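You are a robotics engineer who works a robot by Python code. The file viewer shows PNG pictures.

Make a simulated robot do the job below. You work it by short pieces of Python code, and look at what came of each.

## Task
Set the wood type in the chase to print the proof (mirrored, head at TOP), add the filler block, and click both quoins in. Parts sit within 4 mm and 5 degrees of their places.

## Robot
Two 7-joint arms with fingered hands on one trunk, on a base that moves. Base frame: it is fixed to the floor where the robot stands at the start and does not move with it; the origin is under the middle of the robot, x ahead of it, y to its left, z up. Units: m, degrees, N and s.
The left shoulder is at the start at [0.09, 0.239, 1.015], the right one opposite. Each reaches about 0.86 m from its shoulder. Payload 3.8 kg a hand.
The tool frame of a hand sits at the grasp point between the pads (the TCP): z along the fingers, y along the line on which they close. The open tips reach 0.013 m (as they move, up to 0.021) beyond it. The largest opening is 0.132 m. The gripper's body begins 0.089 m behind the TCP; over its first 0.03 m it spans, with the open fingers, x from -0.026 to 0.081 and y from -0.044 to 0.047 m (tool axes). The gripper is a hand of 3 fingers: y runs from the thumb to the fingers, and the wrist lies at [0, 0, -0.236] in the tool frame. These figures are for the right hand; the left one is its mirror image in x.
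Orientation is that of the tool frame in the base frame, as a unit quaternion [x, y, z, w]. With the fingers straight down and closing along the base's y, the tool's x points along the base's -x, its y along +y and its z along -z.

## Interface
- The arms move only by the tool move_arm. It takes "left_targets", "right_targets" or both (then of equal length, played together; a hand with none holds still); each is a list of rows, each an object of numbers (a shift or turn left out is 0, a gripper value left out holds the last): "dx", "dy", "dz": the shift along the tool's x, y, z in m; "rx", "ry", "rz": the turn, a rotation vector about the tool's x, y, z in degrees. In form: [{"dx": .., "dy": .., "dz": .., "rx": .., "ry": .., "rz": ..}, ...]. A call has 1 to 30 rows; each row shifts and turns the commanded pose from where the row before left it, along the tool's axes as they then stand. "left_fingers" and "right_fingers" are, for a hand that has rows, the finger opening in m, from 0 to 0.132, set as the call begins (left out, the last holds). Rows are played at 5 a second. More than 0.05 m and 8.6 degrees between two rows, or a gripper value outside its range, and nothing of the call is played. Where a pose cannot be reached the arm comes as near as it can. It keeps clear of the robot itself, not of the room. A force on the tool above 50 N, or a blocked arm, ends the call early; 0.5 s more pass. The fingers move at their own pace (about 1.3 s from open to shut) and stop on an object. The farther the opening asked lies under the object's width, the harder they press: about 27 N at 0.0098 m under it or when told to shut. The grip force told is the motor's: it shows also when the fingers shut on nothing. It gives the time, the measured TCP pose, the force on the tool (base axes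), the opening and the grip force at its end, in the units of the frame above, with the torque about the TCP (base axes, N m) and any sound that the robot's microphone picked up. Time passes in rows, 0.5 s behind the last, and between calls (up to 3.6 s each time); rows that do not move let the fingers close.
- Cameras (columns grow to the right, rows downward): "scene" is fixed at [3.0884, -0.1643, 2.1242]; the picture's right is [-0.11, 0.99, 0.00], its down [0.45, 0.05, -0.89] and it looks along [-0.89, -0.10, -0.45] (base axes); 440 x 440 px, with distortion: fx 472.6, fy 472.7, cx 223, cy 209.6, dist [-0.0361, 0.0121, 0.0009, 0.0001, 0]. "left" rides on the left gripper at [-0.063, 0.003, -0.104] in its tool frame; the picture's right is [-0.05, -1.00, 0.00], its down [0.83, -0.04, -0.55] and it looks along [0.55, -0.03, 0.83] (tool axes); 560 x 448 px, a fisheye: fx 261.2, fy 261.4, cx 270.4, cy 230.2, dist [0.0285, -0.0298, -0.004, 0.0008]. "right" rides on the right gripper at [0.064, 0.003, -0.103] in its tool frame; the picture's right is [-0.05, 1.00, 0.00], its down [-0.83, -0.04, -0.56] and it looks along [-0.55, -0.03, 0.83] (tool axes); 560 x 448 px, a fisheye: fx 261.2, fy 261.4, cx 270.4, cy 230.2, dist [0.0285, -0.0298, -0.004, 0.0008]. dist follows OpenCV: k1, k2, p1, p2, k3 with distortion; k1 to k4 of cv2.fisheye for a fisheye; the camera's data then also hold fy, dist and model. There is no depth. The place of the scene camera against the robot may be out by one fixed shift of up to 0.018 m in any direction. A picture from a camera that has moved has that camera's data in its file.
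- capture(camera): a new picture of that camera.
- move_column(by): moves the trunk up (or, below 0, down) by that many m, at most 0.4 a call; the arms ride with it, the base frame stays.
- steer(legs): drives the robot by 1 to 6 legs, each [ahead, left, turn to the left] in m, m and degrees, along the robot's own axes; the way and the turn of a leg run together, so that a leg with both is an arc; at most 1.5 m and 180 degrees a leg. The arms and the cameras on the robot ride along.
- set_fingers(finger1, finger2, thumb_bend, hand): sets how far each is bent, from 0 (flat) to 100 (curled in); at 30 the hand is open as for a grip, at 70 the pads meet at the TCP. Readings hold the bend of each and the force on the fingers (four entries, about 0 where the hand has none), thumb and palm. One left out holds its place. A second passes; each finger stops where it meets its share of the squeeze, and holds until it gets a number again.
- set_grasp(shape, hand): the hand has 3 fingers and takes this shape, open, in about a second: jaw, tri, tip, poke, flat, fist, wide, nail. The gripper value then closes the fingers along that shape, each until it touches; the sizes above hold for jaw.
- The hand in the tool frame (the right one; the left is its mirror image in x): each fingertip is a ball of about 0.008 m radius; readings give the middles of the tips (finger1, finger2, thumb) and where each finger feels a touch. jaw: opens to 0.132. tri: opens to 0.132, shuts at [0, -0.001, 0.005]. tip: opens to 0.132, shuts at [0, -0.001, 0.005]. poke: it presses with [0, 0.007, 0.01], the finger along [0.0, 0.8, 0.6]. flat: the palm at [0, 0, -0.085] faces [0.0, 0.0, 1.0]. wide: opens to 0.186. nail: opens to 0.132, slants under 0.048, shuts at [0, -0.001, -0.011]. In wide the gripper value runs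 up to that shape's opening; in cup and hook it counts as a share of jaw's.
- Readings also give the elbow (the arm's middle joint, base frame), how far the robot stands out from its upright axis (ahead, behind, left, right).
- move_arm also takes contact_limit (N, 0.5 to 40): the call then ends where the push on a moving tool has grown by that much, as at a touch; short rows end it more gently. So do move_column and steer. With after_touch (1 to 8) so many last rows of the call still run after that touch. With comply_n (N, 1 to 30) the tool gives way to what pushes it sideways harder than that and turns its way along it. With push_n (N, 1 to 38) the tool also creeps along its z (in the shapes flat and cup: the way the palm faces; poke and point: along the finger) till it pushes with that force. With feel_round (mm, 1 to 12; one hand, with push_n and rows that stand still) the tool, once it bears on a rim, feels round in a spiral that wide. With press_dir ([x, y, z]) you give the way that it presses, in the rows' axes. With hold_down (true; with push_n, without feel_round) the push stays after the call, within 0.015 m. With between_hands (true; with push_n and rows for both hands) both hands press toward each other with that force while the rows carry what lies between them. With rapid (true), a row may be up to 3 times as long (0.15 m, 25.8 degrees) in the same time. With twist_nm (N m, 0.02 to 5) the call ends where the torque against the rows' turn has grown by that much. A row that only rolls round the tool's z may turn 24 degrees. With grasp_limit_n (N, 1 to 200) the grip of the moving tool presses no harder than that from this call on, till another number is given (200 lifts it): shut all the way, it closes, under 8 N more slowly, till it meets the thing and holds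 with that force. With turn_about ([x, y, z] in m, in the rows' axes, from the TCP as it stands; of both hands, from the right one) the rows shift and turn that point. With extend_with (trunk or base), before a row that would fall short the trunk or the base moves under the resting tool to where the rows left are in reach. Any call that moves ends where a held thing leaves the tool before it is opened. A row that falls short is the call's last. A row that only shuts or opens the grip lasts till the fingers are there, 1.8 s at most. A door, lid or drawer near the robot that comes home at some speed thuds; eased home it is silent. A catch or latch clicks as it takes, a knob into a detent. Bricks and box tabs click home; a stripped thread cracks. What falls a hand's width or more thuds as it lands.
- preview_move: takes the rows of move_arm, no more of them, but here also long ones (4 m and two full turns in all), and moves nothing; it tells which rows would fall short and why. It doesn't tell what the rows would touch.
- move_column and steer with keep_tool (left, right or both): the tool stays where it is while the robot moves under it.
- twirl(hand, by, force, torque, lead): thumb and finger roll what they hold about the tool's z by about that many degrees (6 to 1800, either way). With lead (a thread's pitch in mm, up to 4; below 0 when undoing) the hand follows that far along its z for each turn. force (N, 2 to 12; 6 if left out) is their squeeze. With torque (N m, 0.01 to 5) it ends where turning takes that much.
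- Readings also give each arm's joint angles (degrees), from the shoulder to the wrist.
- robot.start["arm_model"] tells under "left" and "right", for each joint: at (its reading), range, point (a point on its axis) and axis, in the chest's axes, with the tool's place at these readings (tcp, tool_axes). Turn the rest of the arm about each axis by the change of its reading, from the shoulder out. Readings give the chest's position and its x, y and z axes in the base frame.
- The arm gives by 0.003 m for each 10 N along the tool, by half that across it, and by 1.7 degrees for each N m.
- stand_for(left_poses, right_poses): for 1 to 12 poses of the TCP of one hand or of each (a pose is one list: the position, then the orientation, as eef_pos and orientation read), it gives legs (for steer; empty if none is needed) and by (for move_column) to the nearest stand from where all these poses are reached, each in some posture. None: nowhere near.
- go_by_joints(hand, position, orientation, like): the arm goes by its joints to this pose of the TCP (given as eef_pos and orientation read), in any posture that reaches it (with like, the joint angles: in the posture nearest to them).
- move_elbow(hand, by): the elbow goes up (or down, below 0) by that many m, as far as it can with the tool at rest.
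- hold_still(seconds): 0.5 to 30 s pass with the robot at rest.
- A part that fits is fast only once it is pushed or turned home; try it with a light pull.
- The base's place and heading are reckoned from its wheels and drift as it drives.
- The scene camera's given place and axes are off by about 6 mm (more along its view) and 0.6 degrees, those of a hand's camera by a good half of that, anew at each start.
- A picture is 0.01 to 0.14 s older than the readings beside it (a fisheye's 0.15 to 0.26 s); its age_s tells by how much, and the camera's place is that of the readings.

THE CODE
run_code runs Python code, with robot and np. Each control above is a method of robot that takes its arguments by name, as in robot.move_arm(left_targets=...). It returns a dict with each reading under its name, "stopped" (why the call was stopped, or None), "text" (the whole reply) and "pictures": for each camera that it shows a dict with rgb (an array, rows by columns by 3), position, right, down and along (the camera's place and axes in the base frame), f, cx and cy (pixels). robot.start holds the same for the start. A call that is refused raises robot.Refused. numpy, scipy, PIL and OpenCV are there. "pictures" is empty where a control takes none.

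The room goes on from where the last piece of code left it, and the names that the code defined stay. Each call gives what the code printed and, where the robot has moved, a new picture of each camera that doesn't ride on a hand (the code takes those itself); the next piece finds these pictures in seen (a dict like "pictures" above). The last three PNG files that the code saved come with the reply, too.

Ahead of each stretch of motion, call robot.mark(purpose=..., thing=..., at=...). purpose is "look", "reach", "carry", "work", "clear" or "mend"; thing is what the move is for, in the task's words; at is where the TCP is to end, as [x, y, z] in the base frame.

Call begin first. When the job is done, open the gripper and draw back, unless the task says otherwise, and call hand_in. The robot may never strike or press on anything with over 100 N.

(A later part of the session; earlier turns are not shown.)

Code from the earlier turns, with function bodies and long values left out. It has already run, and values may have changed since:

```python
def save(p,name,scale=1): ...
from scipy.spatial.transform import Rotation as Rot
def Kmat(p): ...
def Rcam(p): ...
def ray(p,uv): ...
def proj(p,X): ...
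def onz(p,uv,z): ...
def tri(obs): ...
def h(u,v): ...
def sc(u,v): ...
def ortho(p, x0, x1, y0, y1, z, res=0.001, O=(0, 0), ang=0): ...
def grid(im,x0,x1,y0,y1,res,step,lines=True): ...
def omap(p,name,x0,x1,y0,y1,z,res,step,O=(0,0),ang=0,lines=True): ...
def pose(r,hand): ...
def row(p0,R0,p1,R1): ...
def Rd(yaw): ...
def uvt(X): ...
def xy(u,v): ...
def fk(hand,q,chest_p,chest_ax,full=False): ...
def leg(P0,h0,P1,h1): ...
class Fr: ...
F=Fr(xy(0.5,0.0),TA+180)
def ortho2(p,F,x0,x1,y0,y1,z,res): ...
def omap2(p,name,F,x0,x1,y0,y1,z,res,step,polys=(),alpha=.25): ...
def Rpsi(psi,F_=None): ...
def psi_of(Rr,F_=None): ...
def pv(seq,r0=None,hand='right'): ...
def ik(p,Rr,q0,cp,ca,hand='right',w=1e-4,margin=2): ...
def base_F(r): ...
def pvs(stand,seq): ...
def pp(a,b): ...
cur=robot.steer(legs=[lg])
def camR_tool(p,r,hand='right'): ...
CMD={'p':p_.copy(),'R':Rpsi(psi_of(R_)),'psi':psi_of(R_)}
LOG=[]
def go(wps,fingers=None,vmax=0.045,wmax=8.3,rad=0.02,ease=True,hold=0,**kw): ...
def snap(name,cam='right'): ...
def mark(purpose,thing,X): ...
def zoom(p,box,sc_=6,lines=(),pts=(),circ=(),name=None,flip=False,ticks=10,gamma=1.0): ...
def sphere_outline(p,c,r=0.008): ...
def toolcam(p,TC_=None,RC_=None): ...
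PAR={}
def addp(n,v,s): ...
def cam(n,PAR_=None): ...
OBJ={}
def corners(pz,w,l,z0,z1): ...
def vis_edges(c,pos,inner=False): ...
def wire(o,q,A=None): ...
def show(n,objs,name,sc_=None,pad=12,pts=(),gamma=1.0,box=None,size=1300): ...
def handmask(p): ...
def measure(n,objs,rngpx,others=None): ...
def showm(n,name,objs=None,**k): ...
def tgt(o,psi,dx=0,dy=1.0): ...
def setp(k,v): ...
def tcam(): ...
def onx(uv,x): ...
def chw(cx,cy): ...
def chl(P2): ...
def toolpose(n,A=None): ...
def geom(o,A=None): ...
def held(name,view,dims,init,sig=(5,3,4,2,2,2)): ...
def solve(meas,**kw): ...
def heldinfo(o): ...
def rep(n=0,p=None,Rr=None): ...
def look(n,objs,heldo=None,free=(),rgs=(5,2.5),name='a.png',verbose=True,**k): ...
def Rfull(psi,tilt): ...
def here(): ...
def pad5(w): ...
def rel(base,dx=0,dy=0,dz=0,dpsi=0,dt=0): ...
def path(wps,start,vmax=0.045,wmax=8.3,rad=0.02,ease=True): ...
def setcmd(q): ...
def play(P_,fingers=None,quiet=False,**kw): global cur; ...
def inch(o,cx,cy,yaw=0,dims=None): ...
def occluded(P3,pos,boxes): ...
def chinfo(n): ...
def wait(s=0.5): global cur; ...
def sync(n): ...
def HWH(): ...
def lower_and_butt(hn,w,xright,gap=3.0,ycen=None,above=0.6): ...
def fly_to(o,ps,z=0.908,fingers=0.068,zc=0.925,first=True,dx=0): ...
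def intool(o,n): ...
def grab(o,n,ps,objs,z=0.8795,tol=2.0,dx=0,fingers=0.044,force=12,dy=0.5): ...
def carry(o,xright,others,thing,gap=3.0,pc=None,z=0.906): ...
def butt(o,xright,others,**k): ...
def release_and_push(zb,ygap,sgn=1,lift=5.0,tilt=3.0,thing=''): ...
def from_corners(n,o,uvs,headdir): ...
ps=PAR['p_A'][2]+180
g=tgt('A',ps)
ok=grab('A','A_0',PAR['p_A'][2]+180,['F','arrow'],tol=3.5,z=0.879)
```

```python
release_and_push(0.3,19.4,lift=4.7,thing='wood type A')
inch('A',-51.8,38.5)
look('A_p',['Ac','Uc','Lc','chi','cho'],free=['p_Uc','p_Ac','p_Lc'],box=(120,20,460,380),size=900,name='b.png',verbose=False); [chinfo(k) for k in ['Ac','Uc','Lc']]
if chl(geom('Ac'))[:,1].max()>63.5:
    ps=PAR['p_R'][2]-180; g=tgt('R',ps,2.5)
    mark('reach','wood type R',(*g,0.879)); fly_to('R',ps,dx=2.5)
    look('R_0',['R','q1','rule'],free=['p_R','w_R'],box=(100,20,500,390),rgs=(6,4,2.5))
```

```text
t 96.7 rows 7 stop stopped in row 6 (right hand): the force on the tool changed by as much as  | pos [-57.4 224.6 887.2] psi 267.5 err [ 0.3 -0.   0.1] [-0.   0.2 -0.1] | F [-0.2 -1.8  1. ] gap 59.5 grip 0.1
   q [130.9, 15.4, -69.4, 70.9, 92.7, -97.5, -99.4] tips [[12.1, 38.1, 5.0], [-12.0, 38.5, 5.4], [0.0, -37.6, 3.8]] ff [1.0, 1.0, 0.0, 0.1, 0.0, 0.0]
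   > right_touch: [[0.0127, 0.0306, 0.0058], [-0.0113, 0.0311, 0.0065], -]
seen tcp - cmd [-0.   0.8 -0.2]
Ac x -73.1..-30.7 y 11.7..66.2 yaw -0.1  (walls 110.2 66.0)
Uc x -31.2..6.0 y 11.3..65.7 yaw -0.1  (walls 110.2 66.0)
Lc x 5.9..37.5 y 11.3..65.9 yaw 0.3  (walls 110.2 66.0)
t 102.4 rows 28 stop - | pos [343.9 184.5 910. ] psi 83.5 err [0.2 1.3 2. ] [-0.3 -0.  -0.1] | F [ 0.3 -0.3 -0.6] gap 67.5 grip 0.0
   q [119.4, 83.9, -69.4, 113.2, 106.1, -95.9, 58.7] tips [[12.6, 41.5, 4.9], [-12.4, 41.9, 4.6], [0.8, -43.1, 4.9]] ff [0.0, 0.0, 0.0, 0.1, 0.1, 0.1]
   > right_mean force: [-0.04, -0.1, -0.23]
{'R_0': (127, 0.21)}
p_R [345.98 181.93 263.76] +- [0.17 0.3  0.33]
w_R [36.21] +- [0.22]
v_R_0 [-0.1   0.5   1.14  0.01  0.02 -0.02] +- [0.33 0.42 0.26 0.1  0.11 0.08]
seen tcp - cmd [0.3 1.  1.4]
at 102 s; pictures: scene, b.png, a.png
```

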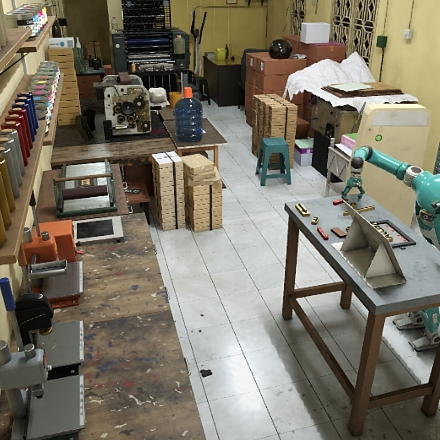

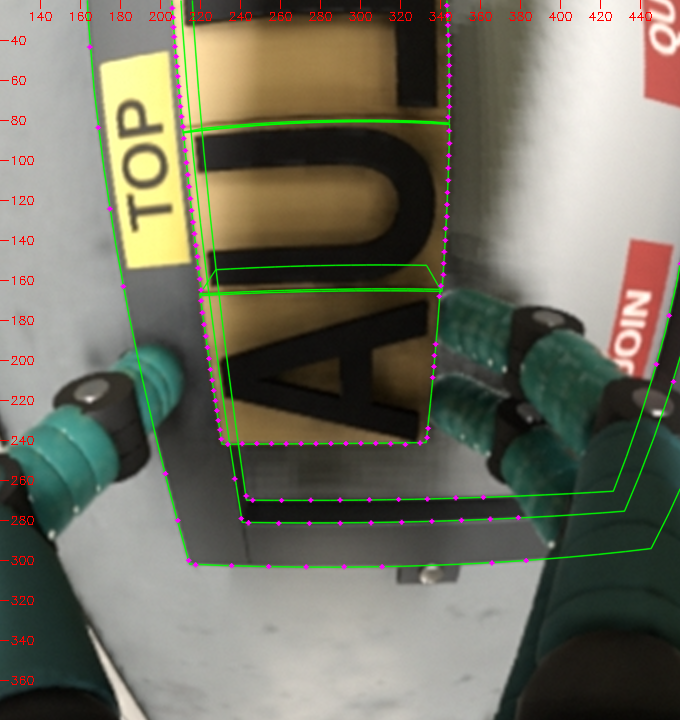

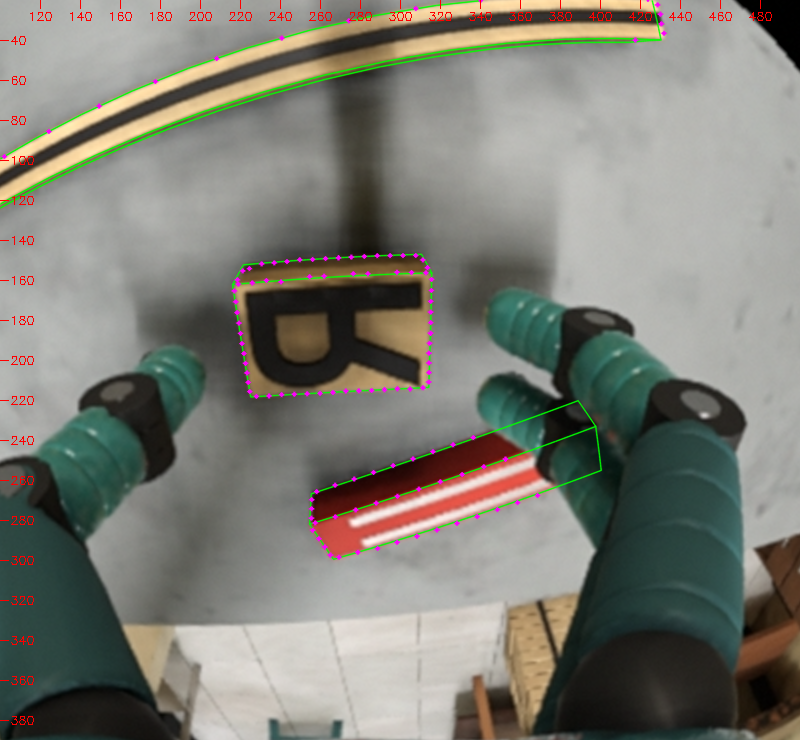

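```python
ok=grab('R','R_0',PAR['p_R'][2]-180,['q1','rule'],tol=1.8,z=0.879,dx=2.3)
if ok and cur['right_finger_gap']>0.047 and min(cur['right_finger forces'][:2])>2:
    c,yw,zb=carry('R',-73.0,['Ac','Uc'],'wood type R')
```

```text
t 103.7 rows 6 stop - | pos [343.1 183.  878.6] psi 83.8 err [-0.6  0.3 -0.4] [-0.2 -0.  -0.1] | F [ 0.1 -0.3  0.7] gap 67.5 grip 0.1
   q [115.9, 84.0, -70.3, 115.2, 103.2, -92.4, 58.7] tips [[12.6, 41.5, 4.9], [-12.4, 41.9, 4.6], [0.8, -43.1, 4.9]] ff [0.0, 0.0, 0.0, 0.0, 0.0, 0.0]
seen tcp - cmd [-0.1  0.8  2.1]
in tool [-2.4 -1.3  2.3]
t 105.1 rows 2 stop - | pos [343.3 182.9 878.7] psi 83.8 err [-0.4  0.2 -0.3] [-0.3 -0.  -0.1] | F [-0.7  0.2  0.3] gap 49.0 grip 11.8
   q [115.9, 84.0, -70.3, 115.2, 103.2, -92.4, 58.7] tips [[11.1, 33.1, 5.4], [-12.3, 33.2, 5.2], [0.6, -32.9, 3.2]] ff [5.1, 5.1, 0.0, 0.1, 10.0, 0.1]
   > right_mean force: [-0.11, 0.02, 0.03]
   > right_touch: [[0.0123, 0.0283, 0.0051], [-0.0104, 0.0269, 0.0046], [0.0005, -0.0264, 0.004]]
{'R_0g': (123, 0.29)}
h_Rh [-2.41  0.06  0.3   0.12 -0.79  0.3 ] +- [0.2  0.18 0.38 0.97 0.54 0.49]
v_R_0g [-0.61 -1.49  0.37 -0.06  0.04  0.01] +- [0.27 0.37 0.25 0.1  0.11 0.08]
seen tcp - cmd [ 0.   0.5 -0.2]
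t 110.6 rows 27 stop - | pos [-98.7 205.3 904.3] psi 266.9 err [ 0.3  2.4 -1.7] [0.4 0.2 0.3] | F [ 0.5 -0.1 -0.7] gap 49.3 grip 11.8
   q [134.4, 8.1, -67.5, 62.0, 95.1, -99.5, -99.2] tips [[11.1, 33.1, 5.4], [-12.3, 33.2, 5.2], [0.6, -32.9, 3.2]] ff [5.3, 5.3, 0.1, 0.0, 10.5, 0.0]
   > right_mean force: [0.37, 0.28, -0.22]
   > right_touch: [[0.0117, 0.0277, 0.005], [-0.0112, 0.0273, 0.0048], [0.0001, -0.0265, 0.0037]]
{'R_c': (130, 0.14)}
h_Rh1 [-2.33  0.2   0.08 -0.07 -0.86  0.23] +- [0.35 0.17 0.37 0.93 1.38 0.51]
v_R_c [ 0.85  0.18 -0.34 -0.03 -0.02 -0.01] +- [0.3  0.24 0.18 0.09 0.11 0.09]
seen tcp - cmd [-0.9  0.1 -1.4]
Rh1 bottom x -113.5..-76.9 y -8.8..45.9 centre [-95.2  18.5] yaw -0.42 above bed [23.4 24.  23.6 23. ]
at 111 s; pictures: scene, a.png, b.png
```

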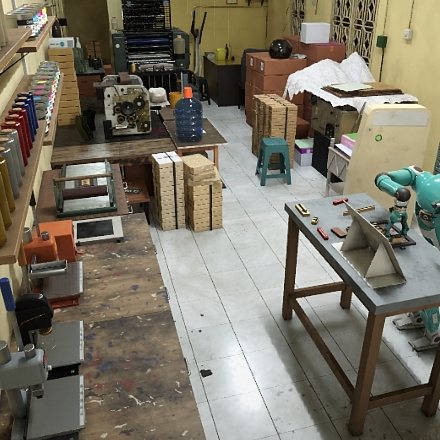

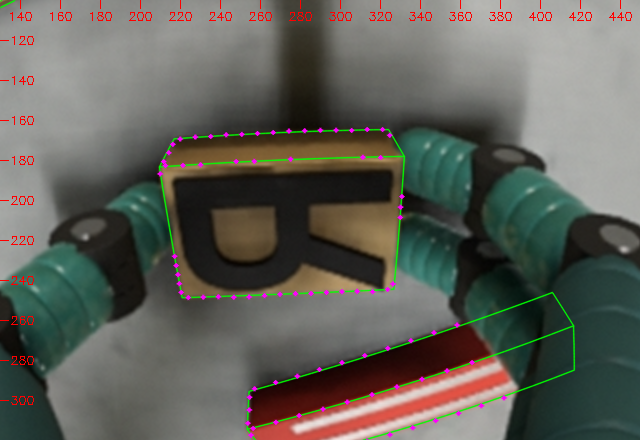

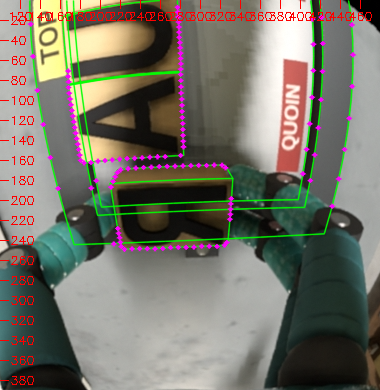

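```python
c,yw,zb=butt('R',-73.0,['Ac','Uc'],above=13.0)
look('R_b',['Rh2','Ac','Uc','chi','cho'],'Rh2',free=['p_Ac','p_Uc'],box=(150,100,420,290),size=1300); heldinfo('Rh2'); chinfo('Ac')
```

```text
Rh1 bottom x -113.5..-76.9 y -8.8..45.9 centre [-95.2  18.5] yaw -0.42 above bed [23.4 24.  23.6 23. ]
t 113.0 rows 10 stop stopped in row 10 (right hand): the force on the tool changed by as much as | pos [-93.6 202.8 894.9] psi 267.4 err [0.  0.1 0.3] [0.5 0.1 0.1] | F [-1.2  0.9  1. ] gap 49.3 grip 12.3
   q [132.9, 9.1, -67.8, 64.5, 94.4, -98.9, -98.8] tips [[11.1, 33.1, 5.4], [-12.3, 33.2, 5.2], [0.6, -32.9, 3.2]] ff [5.3, 5.4, 0.1, 0.0, 10.7, 0.0]
   > right_touch: [[0.012, 0.026, 0.0047], [-0.0109, 0.0275, 0.0057], [0.0004, -0.0273, 0.0043]]
{'R_b': (118, 0.15)}
h_Rh2 [-2.65  0.16  0.07  0.12 -1.22  0.02] +- [0.25 0.18 0.4  0.91 0.75 0.55]
v_R_b [ 0.11 -0.51  0.48 -0.05  0.04 -0.08] +- [0.37 0.23 0.16 0.09 0.11 0.09]
seen tcp - cmd [-1.4 -0.1 -0. ]
Rh2 bottom x -109.0..-72.5 y -8.9..45.7 centre [-90.8  18.4] yaw 0.28 above bed [13.3 14.2 13.6 12.7]
{'R_b': (114, 0.12)}
p_Uc [-19.11 219.22  86.9 ] +- [4.98 0.33 0.57]
p_Ac [-57.3  221.3   87.43] +- [0.41 0.19 0.43]
h_Rh2 [-2.65  0.16  0.07  0.12 -1.23  0.01] +- [0.25 0.18 0.4  0.91 0.75 0.55]
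v_R_b [-0.48 -0.8   0.45 -0.02  0.04 -0.04] +- [0.46 0.37 0.18 0.11 0.11 0.1 ]
seen tcp - cmd [-0.8 -0.1 -0.1]
Rh2 bottom x -108.4..-71.9 y -8.9..45.7 centre [-90.1  18.4] yaw 0.33 above bed [13.2 14.1 13.6 12.7]
Ac x -72.2..-29.6 y 11.6..66.1 yaw 0.2  (walls 110.2 66.0)
at 113 s; pictures: scene, a.png
```

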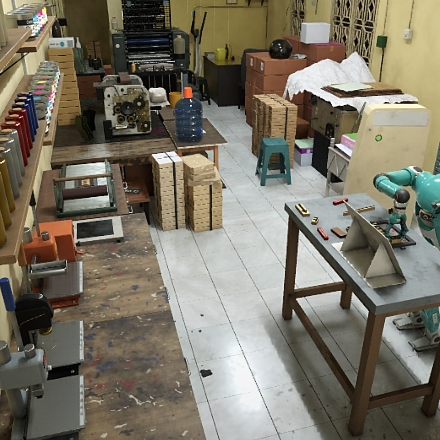

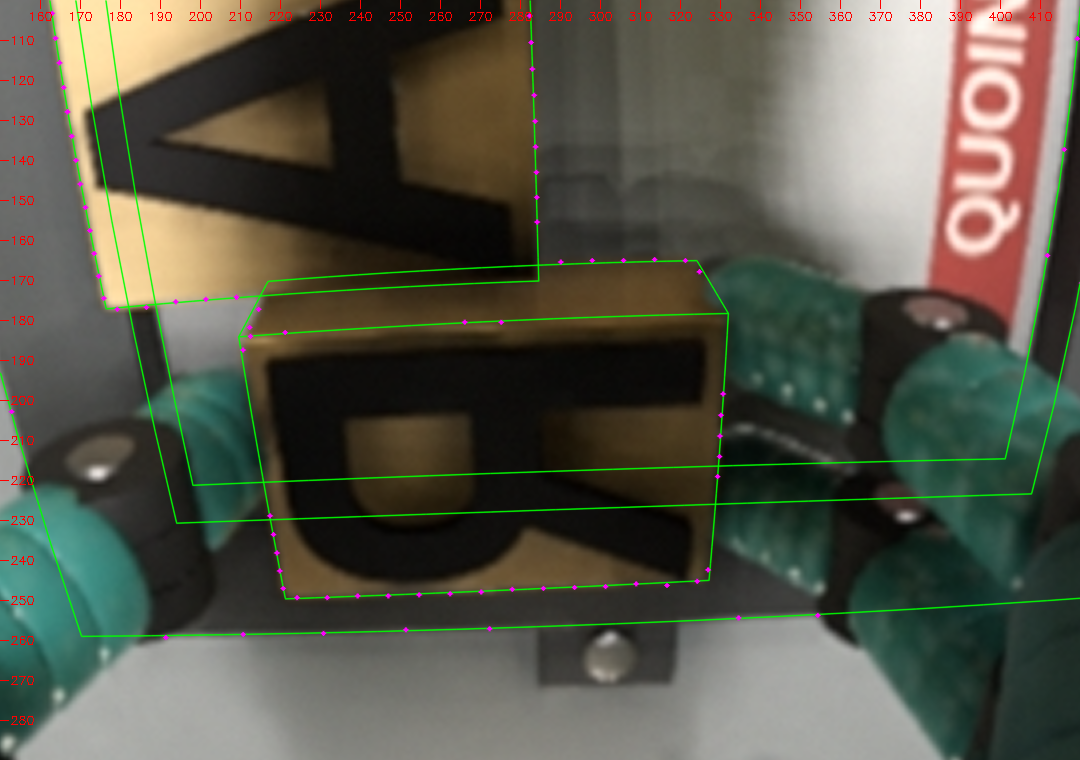

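```python
h0=here()
play([rel(h0,0,0,-d) for d in [1.5,3,4.5,7,10,12,13.2]],contact_limit=3.0)
held('Rh3','R_d',OBJ['R']['dims'],PAR['h_Rh2'],(1,.4,1,1.5,1.5,1.5))
look('R_d',['Rh3','Ac','Uc','chi','cho'],'Rh3',box=(130,60,440,300),size=1000); c,yw,zb=heldinfo('Rh3')
```

```text
t 114.8 rows 7 stop - | pos [-94.1 202.8 881.8] psi 267.4 err [-0.5  0.1  0.4] [0.6 0.1 0.1] | F [-1.6 -0.3  1.3] gap 49.3 grip 12.5
   q [131.6, 9.0, -68.4, 65.4, 93.5, -98.0, -98.4] tips [[11.1, 33.1, 5.4], [-12.3, 33.2, 5.2], [0.6, -32.9, 3.2]] ff [5.4, 5.5, 0.0, 0.0, 10.9, 0.0]
   > right_touch: [[0.0121, 0.0282, 0.0042], [-0.011, 0.027, 0.0049], [-0.0003, -0.027, 0.0042]]
{'R_d': (105, 0.16)}
h_Rh3 [-2.77  0.11  0.15  0.23 -1.55 -0.05] +- [0.3  0.19 0.42 0.92 0.97 0.57]
v_R_d [-0.11 -1.16  1.09  0.02 -0.01 -0.01] +- [0.32 0.2  0.15 0.09 0.1  0.09]
seen tcp - cmd [-1.  -0.4  1.6]
Rh3 bottom x -108.7..-72.2 y -9.1..45.5 centre [-90.5  18.2] yaw 0.34 above bed [1.6 2.6 1.9 1. ]
at 115 s; pictures: scene, a.png
```

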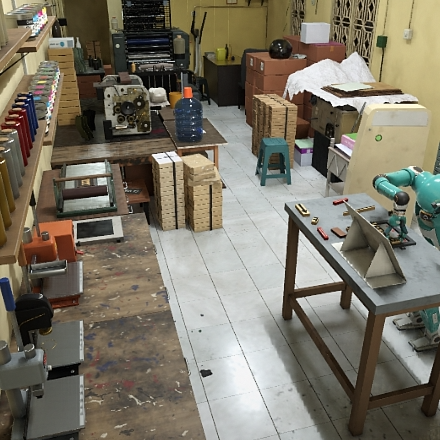

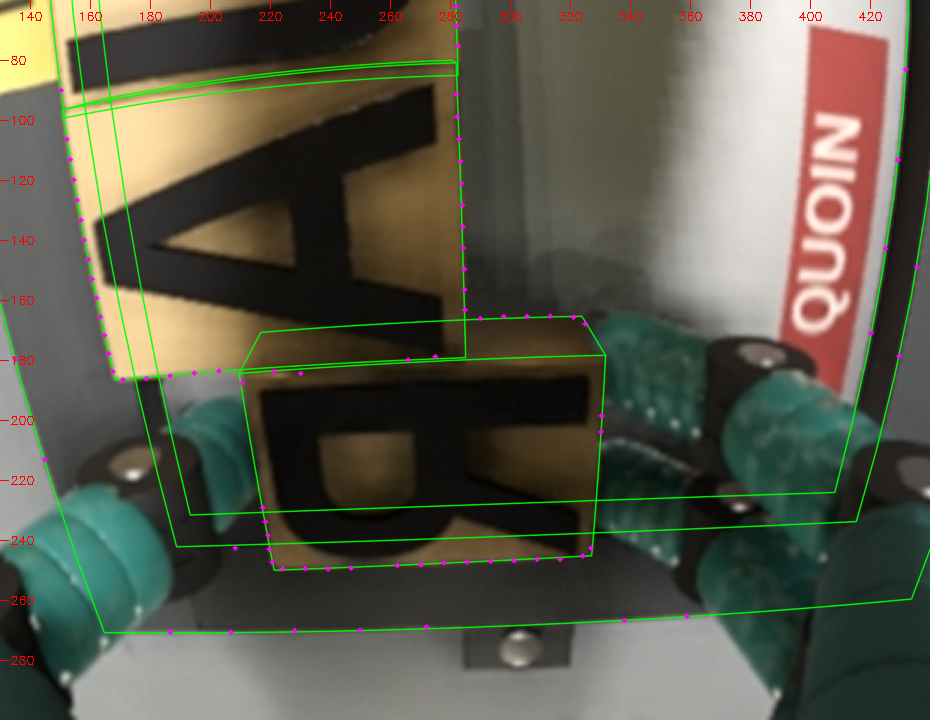

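```python
release_and_push(1.4,20.5,lift=5.6,thing='wood type R')
inch('R',-90.5,38.5)
look('R_p',['Rc','Ac','Uc','chi','cho'],free=['p_Rc','p_Ac'],box=(130,20,460,330),size=1000,name='b.png',verbose=False); [chinfo(k) for k in ['Rc','Ac']]
if chl(geom('Rc'))[:,1].max()>63.5:
    ps=PAR['p_rule'][2]+90; g=tgt('rule',ps,0)
    mark('reach','the rule',(*g,0.879))
    h0=here(); play([rel(h0,0,-3,0.5),rel(h0,0,-3.5,8),rel(h0,0,-3.5,22,0,-1.5)],quiet=True)
    h0=here(); P_=path([(h0[0]+0.03,h0[1],0.924,h0[3]-5),(g[0]-0.01,g[1],0.924,ps+3),(*g,0.908,ps)],h0,rad=0.018)
    play(np.r_[P_,[P_[-1]]*3],fingers=0.028)
    look('ru_0',['rule','q1','Kc'],free=['p_rule'],box=(60,0,520,400),rgs=(6,4,2.5))
```

```text
t 117.7 rows 7 stop stopped in row 4 (right hand): the force on the tool changed by as much as  | pos [-91.8 226.5 887. ] psi 267.5 err [ 0.6 -0.   1.4] [0.1 0.1 0. ] | F [-0.6  0.1  0.2] gap 59.6 grip 0.0
   q [132.4, 8.5, -68.7, 61.7, 91.2, -97.5, -101.7] tips [[12.2, 38.7, 5.1], [-11.6, 37.4, 4.9], [0.1, -39.2, 4.0]] ff [0.2, 0.2, 0.1, 0.1, 0.0, 0.0]
seen tcp - cmd [-0.8 -0.4  0.7]
Rc x -109.9..-73.1 y 11.6..66.4 yaw 0.6  (walls 110.2 66.0)
Ac x -73.0..-30.6 y 11.6..66.1 yaw -0.1  (walls 110.2 66.0)
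t 121.8 rows 15 stop - | pos [269.4 175.5 907.6] psi 185.2 err [ 0.1  0.6 -0.4] [ 0.1 -0.2 -0.3] | F [ 1.   0.4 -0.5] gap 27.4 grip 0.0
   q [119.8, 73.4, -65.7, 115.8, 105.7, -97.6, -29.6] tips [[12.5, 21.6, 5.8], [-12.3, 22.8, 5.7], [-0.6, -23.2, 3.7]] ff [0.0, 0.0, 0.0, 0.0, 0.0, 0.0]
   > right_mean force: [-0.17, -0.07, 0.12]
{'ru_0': (105, 0.24)}
p_rule [270.87 175.85  95.  ] +- [0.4  0.76 0.12]
v_ru_0 [-1.42 -0.74 -0.57 -0.03  0.11  0.03] +- [0.59 0.39 0.25 0.11 0.1  0.07]
seen tcp - cmd [ 0.2  0.7 -1.2]
at 122 s; pictures: scene, b.png, a.png
```

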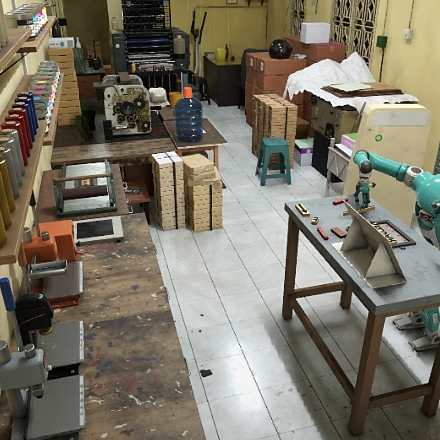

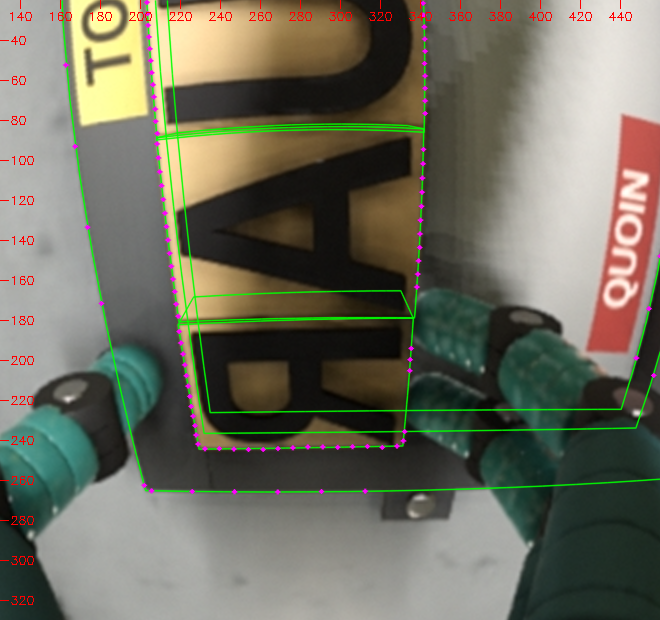

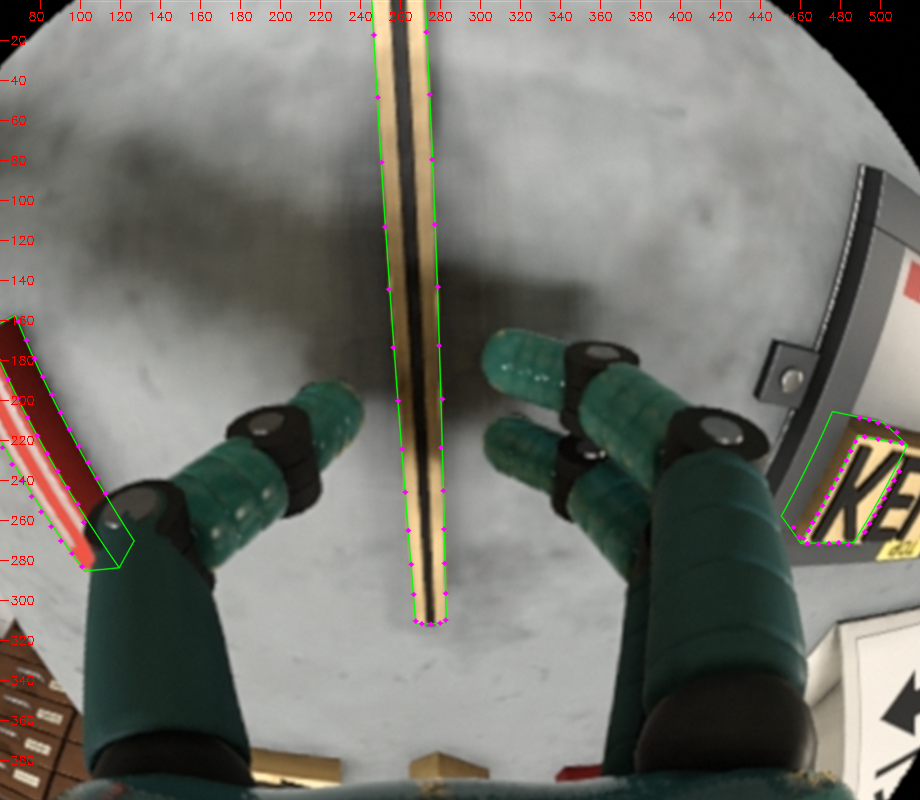

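```python
sync('ru_0'); ps=PAR['p_rule'][2]+90; g=tgt('rule',ps,0,0.4)
go([(*g,0.902,ps),(*g,0.879,ps)],vmax=0.008,rad=0.003)
go([here()],fingers=0.002,grasp_limit_n=14,hold=2)
rdims=lambda A:(A['d_rule'][1],A['d_rule'][0],A['ht'][0])
held('ruh','ru_g',rdims,(0,0,0.5,0,0,0),(1.5,.4,1.2,2,.3,2))
look('ru_g',['ruh','q1','Kc'],'ruh',box=(130,0,450,360),size=900,name='b.png')
if min(cur['right_finger forces'][:2])>2:
    pc=PAR['p_ch'][2]+180; t=chw(1.5,-23.5); mark('carry','the rule',(*t,0.882)); h_=here()
    go([(h_[0],h_[1],0.920,h_[3]+2),(t[0]+0.01,t[1],0.922,pc-1),(*t,0.906,pc)],hold=3)
    held('ruh1','ru_c',rdims,PAR['h_ruh'],(1,.4,1.2,2,1,1))
    look('ru_c',['ruh1','chi','cho','Kc','Ec','Lc','Uc','Ac','Rc'],'ruh1',box=(80,0,480,390),rgs=(6,4,2.5)); heldinfo('ruh1')
```

```text
t 123.1 rows 5 stop - | pos [270.1 175.4 880.1] psi 185.2 err [-0.4 -0.4  1.1] [ 0.1 -0.2 -0.2] | F [-0.8  0.3  1. ] gap 27.4 grip 0.0
   q [117.6, 73.4, -67.9, 117.4, 102.9, -94.3, -29.5] tips [[12.5, 21.6, 5.8], [-12.3, 22.8, 5.7], [-0.6, -23.2, 3.7]] ff [0.0, 0.0, 0.1, 0.1, 0.1, 0.0]
t 124.5 rows 3 stop - | pos [270.3 175.4 879.9] psi 185.2 err [-0.2 -0.4  0.9] [ 0.1 -0.2 -0.2] | F [ 0.3 -1.1  0.1] gap 8.1 grip 14.4
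   q [117.6, 73.4, -67.9, 117.4, 102.9, -94.3, -29.5] tips [[12.5, 10.7, 5.4], [-11.9, 10.4, 4.5], [0.6, -13.0, 3.5]] ff [6.4, 6.3, 0.0, 0.1, 12.7, 0.0]
   > right_mean force: [0.06, -0.05, 0.29]
   > right_touch: [[0.012, 0.0048, 0.0053], [-0.0106, 0.0056, 0.0048], [0.0003, -0.0069, 0.0029]]
{'ru_g': (100, 0.3)}
h_ruh [ 0.86 -1.34  1.46  0.29  0.1   0.38] +- [1.2  0.11 0.78 1.95 0.28 0.11]
v_ru_g [-0.21 -0.61 -0.01 -0.07  0.1   0.05] +- [0.55 0.36 0.24 0.1  0.09 0.07]
seen tcp - cmd [-0.6  0.3  1.6]
t 127.6 rows 15 stop - | pos [ -8.7 155.6 909.2] psi 267.3 err [-0.7 -0.9  3.2] [-0.   0.2 -0.1] | F [-0.2  0.4 -0.1] gap 8.2 grip 14.2
   q [130.6, 26.2, -66.4, 93.2, 100.7, -99.6, -86.1] tips [[12.5, 10.7, 5.4], [-11.9, 10.4, 4.5], [0.6, -13.0, 3.5]] ff [6.3, 6.2, 0.1, 0.0, 12.7, 0.0]
   > right_mean force: [0.56, -0.26, -0.36]
   > right_touch: [[0.0122, 0.0048, 0.0051], [-0.011, 0.0047, 0.0056], [0.0005, -0.0075, 0.0039]]
{'ru_c': (171, 0.24)}
h_ruh1 [ 0.68 -1.17  1.69  0.23 -0.08  0.32] +- [0.96 0.11 0.84 1.94 0.51 0.11]
v_ru_c [ 1.18 -1.49  0.65  0.07 -0.07  0.02] +- [0.36 0.29 0.16 0.09 0.08 0.05]
seen tcp - cmd [-1.9 -2.4  1.9]
ruh1 bottom x -108.7..109.4 y -31.6..-17.9 centre [  0.3 -24.7] yaw -0.35 above bed [24.9 25.4 25.4 24.9]
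at 128 s; pictures: scene, b.png, a.png
```

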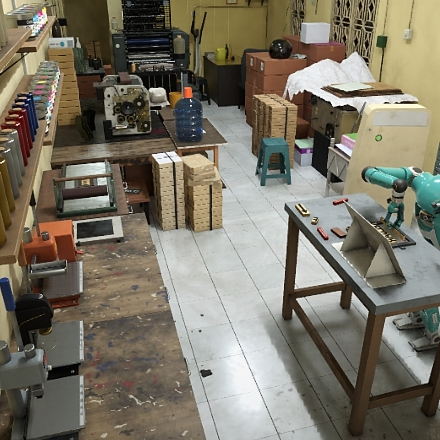

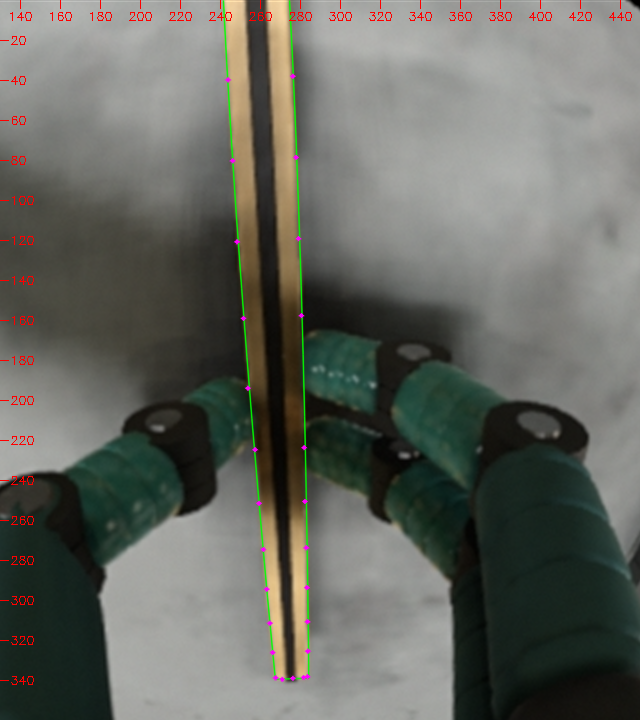

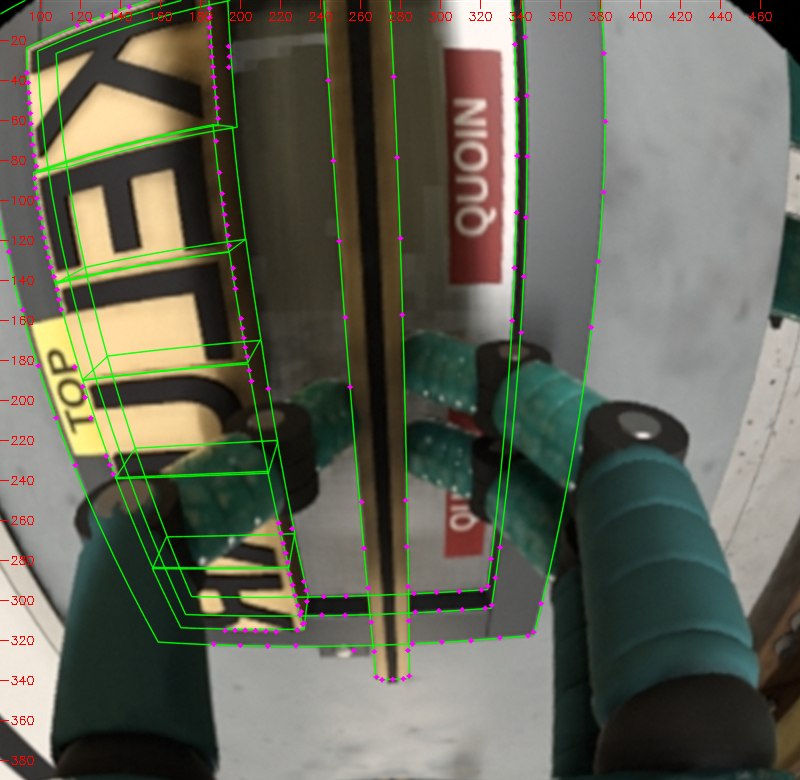

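```python
CMD['ty']=0.0
def Rfull(psi,tilt,ty=0): return Rpsi(psi)*Rot.from_euler('x',tilt,degrees=True)*Rot.from_euler('y',ty,degrees=True)
def here():
    q=F.l(CMD['p']); return [q[0],q[1],q[2],CMD['psi'],CMD['tilt'],CMD['ty']]
def pad5(w): return list(w)+[0.0]*(6-len(w))
def rel(base,dx=0,dy=0,dz=0,dpsi=0,dt=0,dty=0):
    base=pad5(base); d=chw(dx,dy)-chw(0,0); return [base[0]+d[0],base[1]+d[1],base[2]+dz/1000,base[3]+dpsi,base[4]+dt,base[5]+dty]
def path(wps,start,vmax=0.045,wmax=8.3,rad=0.02,ease=True):
    pts=np.array([pad5(start)]+[pad5(w) for w in wps],float); dense=[pts[0]]
    for i in range(1,len(pts)-1):
        a,b,c=pts[i-1],pts[i],pts[i+1]
        la=np.linalg.norm((b-a)[:3]); lc=np.linalg.norm((c-b)[:3])
        fa=min(.5 if i>1 else .9,rad/max(la,1e-6)); fc=min(.5 if i<len(pts)-2 else .9,rad/max(lc,1e-6))
        A=b+(a-b)*fa; Cc=b+(c-b)*fc
        for t in np.linspace(0,1,12): dense.append((1-t)**2*A+2*t*(1-t)*b+t*t*Cc)
    dense.append(pts[-1]); dense=np.array(dense)
    d=np.diff(dense,axis=0); cost=np.maximum(np.linalg.norm(d[:,:3],axis=1)/vmax,np.linalg.norm(d[:,3:],axis=1)/wmax)
    S_=np.r_[0,np.cumsum(cost+1e-9)]; T=S_[-1]
    if ease and T>1.2:
        n=int(np.ceil(T+1.0)); w=np.ones(n); w[0]=.6; w[-1]=.4
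        if n>30: n=int(np.ceil(T)); w=np.ones(n)
    else:
        n=max(1,int(np.ceil(T-1e-6))); w=np.ones(n)
    s=np.cumsum(w)/w.sum()*T
    return np.stack([np.interp(s,S_,dense[:,k]) for k in range(6)],1)
def setcmd(q): q=pad5(q); CMD.update(p=F.w(list(q[:3])),R=Rfull(*q[3:]),psi=q[3],tilt=q[4],ty=q[5])
def play(P_,fingers=None,quiet=False,**kw):
    global cur
    P_=np.array([pad5(w) for w in P_],float)
    p,Rr=CMD['p'],CMD['R']; rows=[]; start=here()
    for w in P_:
        p1=F.w(list(w[:3])); R1_=Rfull(*w[3:]); rows.append(row(p,Rr,p1,R1_)); p,Rr=p1,R1_
    a=dict(right_targets=rows,**kw)
    if fingers is not None: a['right_fingers']=float(fingers)
    cur=robot.move_arm(**a)
    mp,mR=pose(cur,'right'); m=F.l(mp)
    if cur['stopped'] or 'push_n' in kw or 'comply_n' in kw:
        Q=np.r_[[start],P_]; best=None; k=kw.get('after_touch',0); off=np.zeros(6)
        if k: off=Q[-1]-Q[-1-k]; Q=Q[:-k]; m=m-off[:3]
        for a_,b_ in zip(Q[:-1],Q[1:]):
            d=(b_-a_)[:3]; tt=np.clip((m-a_[:3])@d/max(d@d,1e-12),0,1); q=a_+(b_-a_)*tt; e=np.linalg.norm(q[:3]-m)
            if best is None or e<=best[0]: best=(e,q)
        q=best[1]
        if best[0]>0.004 or 'push_n' in kw or 'comply_n' in kw: q=np.r_[m,q[3:]]
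        setcmd(q+off)
    else: setcmd(P_[-1])
    LOG.append((CMD['p'],CMD['R'],cur))
    if not quiet: rep(len(rows),CMD['p'],CMD['R'])
    return cur
def sync(n):
    pt,Rt=toolpose(n); h_=here(); y=Rt[:,1]; ps=np.degrees(np.arctan2(y[1],y[0])); ps+=360*round((h_[3]-ps)/360)
    setcmd([*pt,h_[3]+0.5*(ps-h_[3]),h_[4],h_[5]])
def fly_to(o,ps,z=0.908,fingers=0.068,zc=0.925,first=True,dx=0):
    h0=here(); g=tgt(o,ps,dx,0.6); P0=[]
    if first: P0=[rel(h0,0,-2,0.5)]; h0=P0[0]
    up=[h0[0],h0[1],zc-0.004,h0[3],0]; d=g-np.array(h0[:2]); d=d/np.linalg.norm(d)
    P_=path([up,(*(g-0.01*d),zc,ps+np.sign(h0[3]-ps)*min(4,abs(h0[3]-ps))),(*g,z,ps)],h0,rad=0.018)
    P_=np.r_[np.array(P0).reshape(-1,6),P_]; nh=min(3,30-len(P_))
    play(np.r_[P_,np.array([P_[-1]]*nh).reshape(-1,6)],fingers=fingers)
    if nh<3: wait()
sync('ru_c'); c,yw,zb=heldinfo('ruh1'); h0=here()
a=rel(h0,3.0-c[0],-24.5-c[1],-25.1+21,-yw,0,2.0); b=rel(h0,3.0-c[0],-24.5-c[1],-25.1+12.7,-yw,0,3.2)
P_=np.r_[path([a,b],h0,vmax=0.004,rad=0.002,ease=False),path([rel(b,-7.5)],b,vmax=0.001,ease=False)]
play(P_,contact_limit=2.0)
held('ruh2','ru_b',rdims,PAR['h_ruh1'],(1,.4,1.2,2,1,1))
look('ru_b',['ruh2','chi','cho','Kc','Ec','Lc','Uc','Ac','Rc'],'ruh2',box=(180,230,380,380),rgs=(5,2.5),size=1000); heldinfo('ruh2')
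```

```text
ruh1 bottom x -108.7..109.4 y -31.6..-17.9 centre [  0.3 -24.7] yaw -0.35 above bed [24.9 25.4 25.4 24.9]
t 130.8 rows 12 stop stopped in row 12 (right hand): the force on the tool changed by as much as | pos [-10.2 156.8 894.1] psi 267.7 err [ 0.1  2.4 -1.4] [ 0.2 -0.  -0.1] | F [ 0.2  0.2 -0.9] gap 8.2 grip 14.0
   q [130.7, 23.9, -68.2, 90.9, 99.8, -100.9, -86.7] tips [[12.5, 10.7, 5.4], [-11.9, 10.4, 4.5], [0.6, -13.0, 3.5]] ff [6.4, 6.2, 0.0, 0.0, 12.7, 0.0]
   > right_touch: [[0.0117, 0.0053, 0.0053], [-0.0111, 0.0045, 0.0048], [0.0, -0.0066, 0.0042]]
{'ru_b': (171, 0.23)}
h_ruh2 [ 0.58 -1.19  2.11  0.25 -0.24  0.39] +- [0.95 0.11 0.85 1.94 0.51 0.1 ]
v_ru_b [ 0.16 -0.27 -1.37  0.06 -0.02 -0.05] +- [0.54 0.31 0.16 0.09 0.09 0.05]
seen tcp - cmd [-2.3  1.7 -0.9]
ruh2 bottom x -110.5..107.3 y -29.4..-16.4 centre [ -1.6 -22.9] yaw -0.17 above bed [16.7  6.4  6.3 16.6]
at 131 s; pictures: scene, a.png
```

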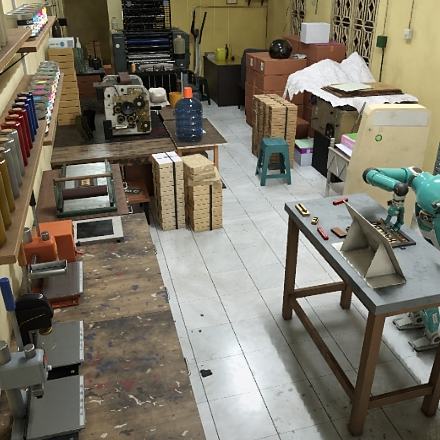

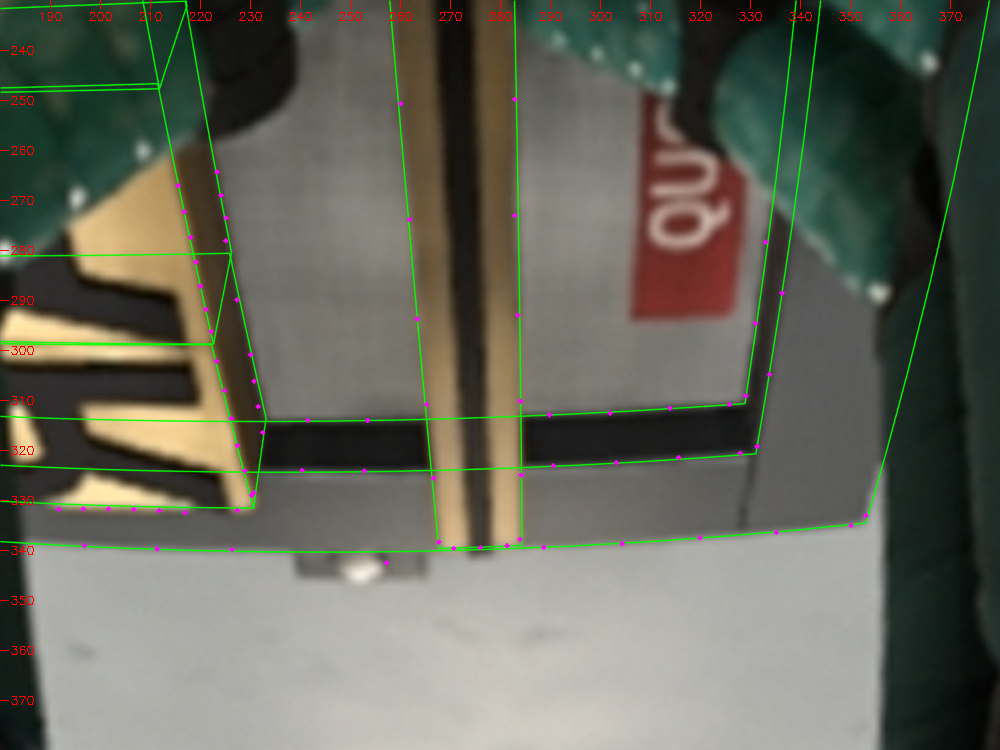

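```python
h0=here()
play([rel(h0,0.6,-0.4,-1.7,0,0,-1.05),rel(h0,1.2,-0.8,-3.4,0,0,-2.1),rel(h0,1.8,-1.2,-5.2,0.15,0,-3.2),rel(h0,1.8,-1.2,-8,0.15,0,-3.2),rel(h0,1.8,-1.2,-10.2,0.15,0,-3.2),rel(h0,1.8,-1.2,-11.3,0.15,0,-3.2)],contact_limit=2.5)
held('ruh3','ru_d',rdims,PAR['h_ruh2'],(1,.4,1.2,2,1,1))
look('ru_d',['ruh3','chi','cho','Kc','Ec','Lc','Uc','Ac','Rc'],'ruh3',box=(80,0,480,390),rgs=(5,2.5),size=1300); heldinfo('ruh3')
```

```text
t 132.3 rows 6 stop - | pos [-10.  156.7 883.8] psi 267.9 err [-1.4  3.6 -0.4] [ 0.2  0.2 -0.2] | F [ 1.1 -0.3  0.4] gap 8.2 grip 14.7
   q [128.2, 25.8, -67.7, 94.5, 98.2, -98.0, -86.4] tips [[12.5, 10.7, 5.4], [-11.9, 10.4, 4.5], [0.6, -13.0, 3.5]] ff [6.4, 6.4, 0.0, 0.0, 12.8, 0.1]
   > right_touch: [[0.0114, 0.0054, 0.0046], [-0.0108, 0.0053, 0.0053], [-0.0004, -0.0069, 0.0039]]
{'ru_d': (175, 0.22)}
h_ruh3 [ 0.43 -1.18  2.23  0.19 -0.38  0.31] +- [0.95 0.11 0.83 1.94 0.5  0.1 ]
v_ru_d [ 0.58 -0.91  1.86  0.07 -0.08 -0.06] +- [0.55 0.3  0.15 0.09 0.09 0.05]
seen tcp - cmd [-2.6  2.4  0.9]
ruh3 bottom x -110.5..107.7 y -30.2..-16.5 centre [ -1.4 -23.4] yaw 0.36 above bed [0.9 2.7 2.7 0.9]
at 132 s; pictures: scene, a.png
```

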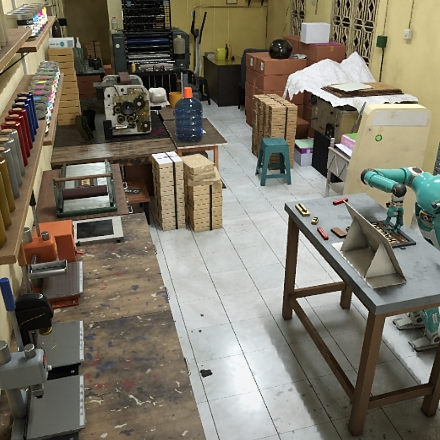

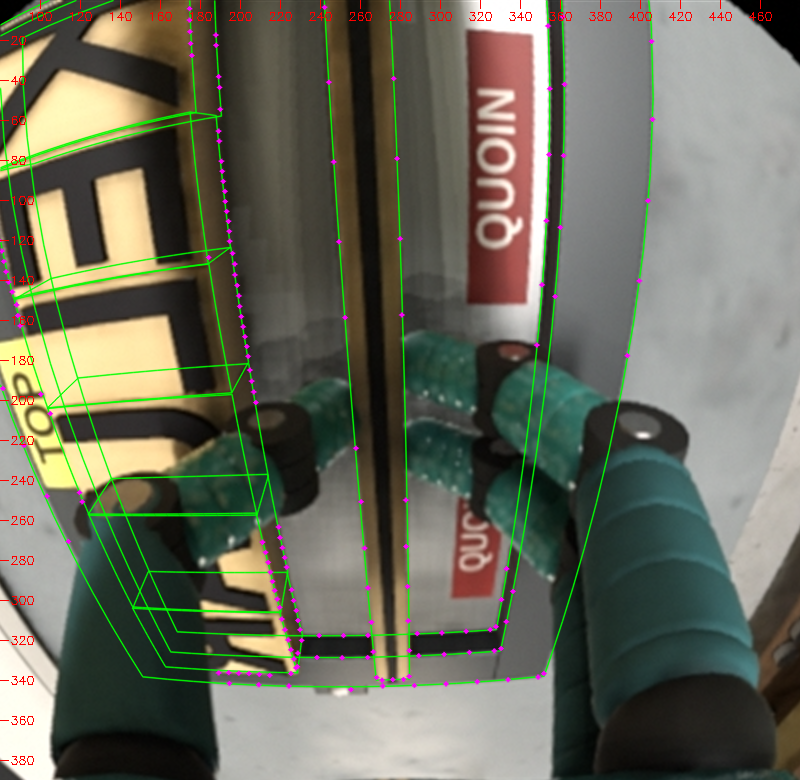

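```python
sync('ru_d'); h0=here(); zbed=(PAR['zt'][0]+PAR['d_ch'][4])/1000
print('tcp over bed',(h0[2]-zbed)*1000, chl(h0[:2]))
def chpose(cx,cy,hz,psi=None,tilt=0,ty=0):
    return [*chw(cx,cy),(PAR['zt'][0]+PAR['d_ch'][4]+hz)/1000,PAR['p_ch'][2]+180 if psi is None else psi,tilt,ty]
mark('work','the rule',chpose(0,34,28.2))
play([rel(h0,0,0,-1.4),rel(h0,0,0,-1.4),rel(h0,0,0,6),rel(h0,0,0,15)],fingers=0.017)
play([chpose(0,-19,38,tilt=3),chpose(0,-10,38,tilt=7),chpose(0,-2,36,tilt=11),chpose(0,0.5,31,tilt=12),chpose(0,2,28.2,tilt=12),chpose(0,9,28.2,tilt=12),chpose(0,18,28.2,tilt=12),chpose(0,26,28.2,tilt=12)],fingers=0.075)
h1=here()
play([rel(h1,0,d) for d in [3,5.5,7.5,9,10.5,12,13.5,15]],contact_limit=3.0)
inch('rule',-1,5.5,yaw=90)
LET=['Kc','Ec','Lc','Uc','Ac','Rc']
look('ru_p',['rulec','chi','cho']+LET,free=['p_rulec','p_Kc'],box=(80,0,480,390),rgs=(5,2.5),size=1300); chinfo('rulec'); chinfo('Kc')
```

```text
tcp over bed 22.530461299047346 [ -1.64   -24.6518]
t 133.5 rows 4 stop - | pos [ -8.9 155.8 900.2] psi 267.9 err [2.3 0.3 0.1] [ 0.2  0.2 -0.1] | F [0.4 0.6 0.3] gap 15.8 grip 0.1
   q [129.4, 26.0, -66.4, 93.8, 99.4, -99.4, -86.4] tips [[11.8, 15.3, 5.1], [-11.9, 15.9, 5.2], [0.0, -17.0, 3.4]] ff [0.0, 0.0, 0.0, 0.1, 0.1, 0.1]
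t 135.6 rows 8 stop - | pos [ -5.7 206.2 889.3] psi 267.1 err [ 1.4  0.2 -1.4] [0.2 0.4 0.1] | F [-0.2 -1.2  0.1] gap 75.1 grip 0.0
   q [130.2, 26.6, -70.2, 94.3, 88.0, -96.5, -87.5] tips [[12.8, 45.0, 6.2], [-12.0, 44.9, 5.3], [0.1, -45.8, 4.2]] ff [0.0, 0.1, 0.1, 0.1, 0.0, 0.0]
t 137.9 rows 8 stop stopped in row 8 (right hand): the force on the tool changed by as much as  | pos [ -5.  217.7 890.7] psi 267.1 err [ 1.5 -0.1 -0. ] [0.2 0.4 0.1] | F [-0.5 -3.7  0.2] gap 77.8 grip 0.0
   q [130.0, 26.5, -70.3, 91.8, 87.6, -96.4, -89.9] tips [[12.1, 46.7, 5.4], [-11.5, 46.8, 4.5], [0.1, -45.8, 4.2]] ff [1.4, 1.5, 0.1, 0.1, 0.1, 0.0]
   > right_touch: [[0.0115, 0.0405, 0.0065], [-0.0118, 0.0394, 0.0077], -]
{'ru_p': (115, 0.12)}
p_Kc [ 84.39 214.34  87.28] +- [4.99 0.31 0.9 ]
p_rulec [-10.5  185.72 177.24] +- [0.74 0.2  0.15]
v_ru_p [ 0.34 -1.06  0.33 -0.03  0.   -0.01] +- [0.59 0.34 0.17 0.11 0.09 0.07]
seen tcp - cmd [ 0.2 -0.6 -1. ]
rulec x -111.5..106.6 y -0.6..11.8 yaw -90.0  (walls 110.2 66.0)
Kc x 71.1..110.8 y 11.6..66.0 yaw 0.0  (walls 110.2 66.0)
at 138 s; pictures: scene, a.png
```

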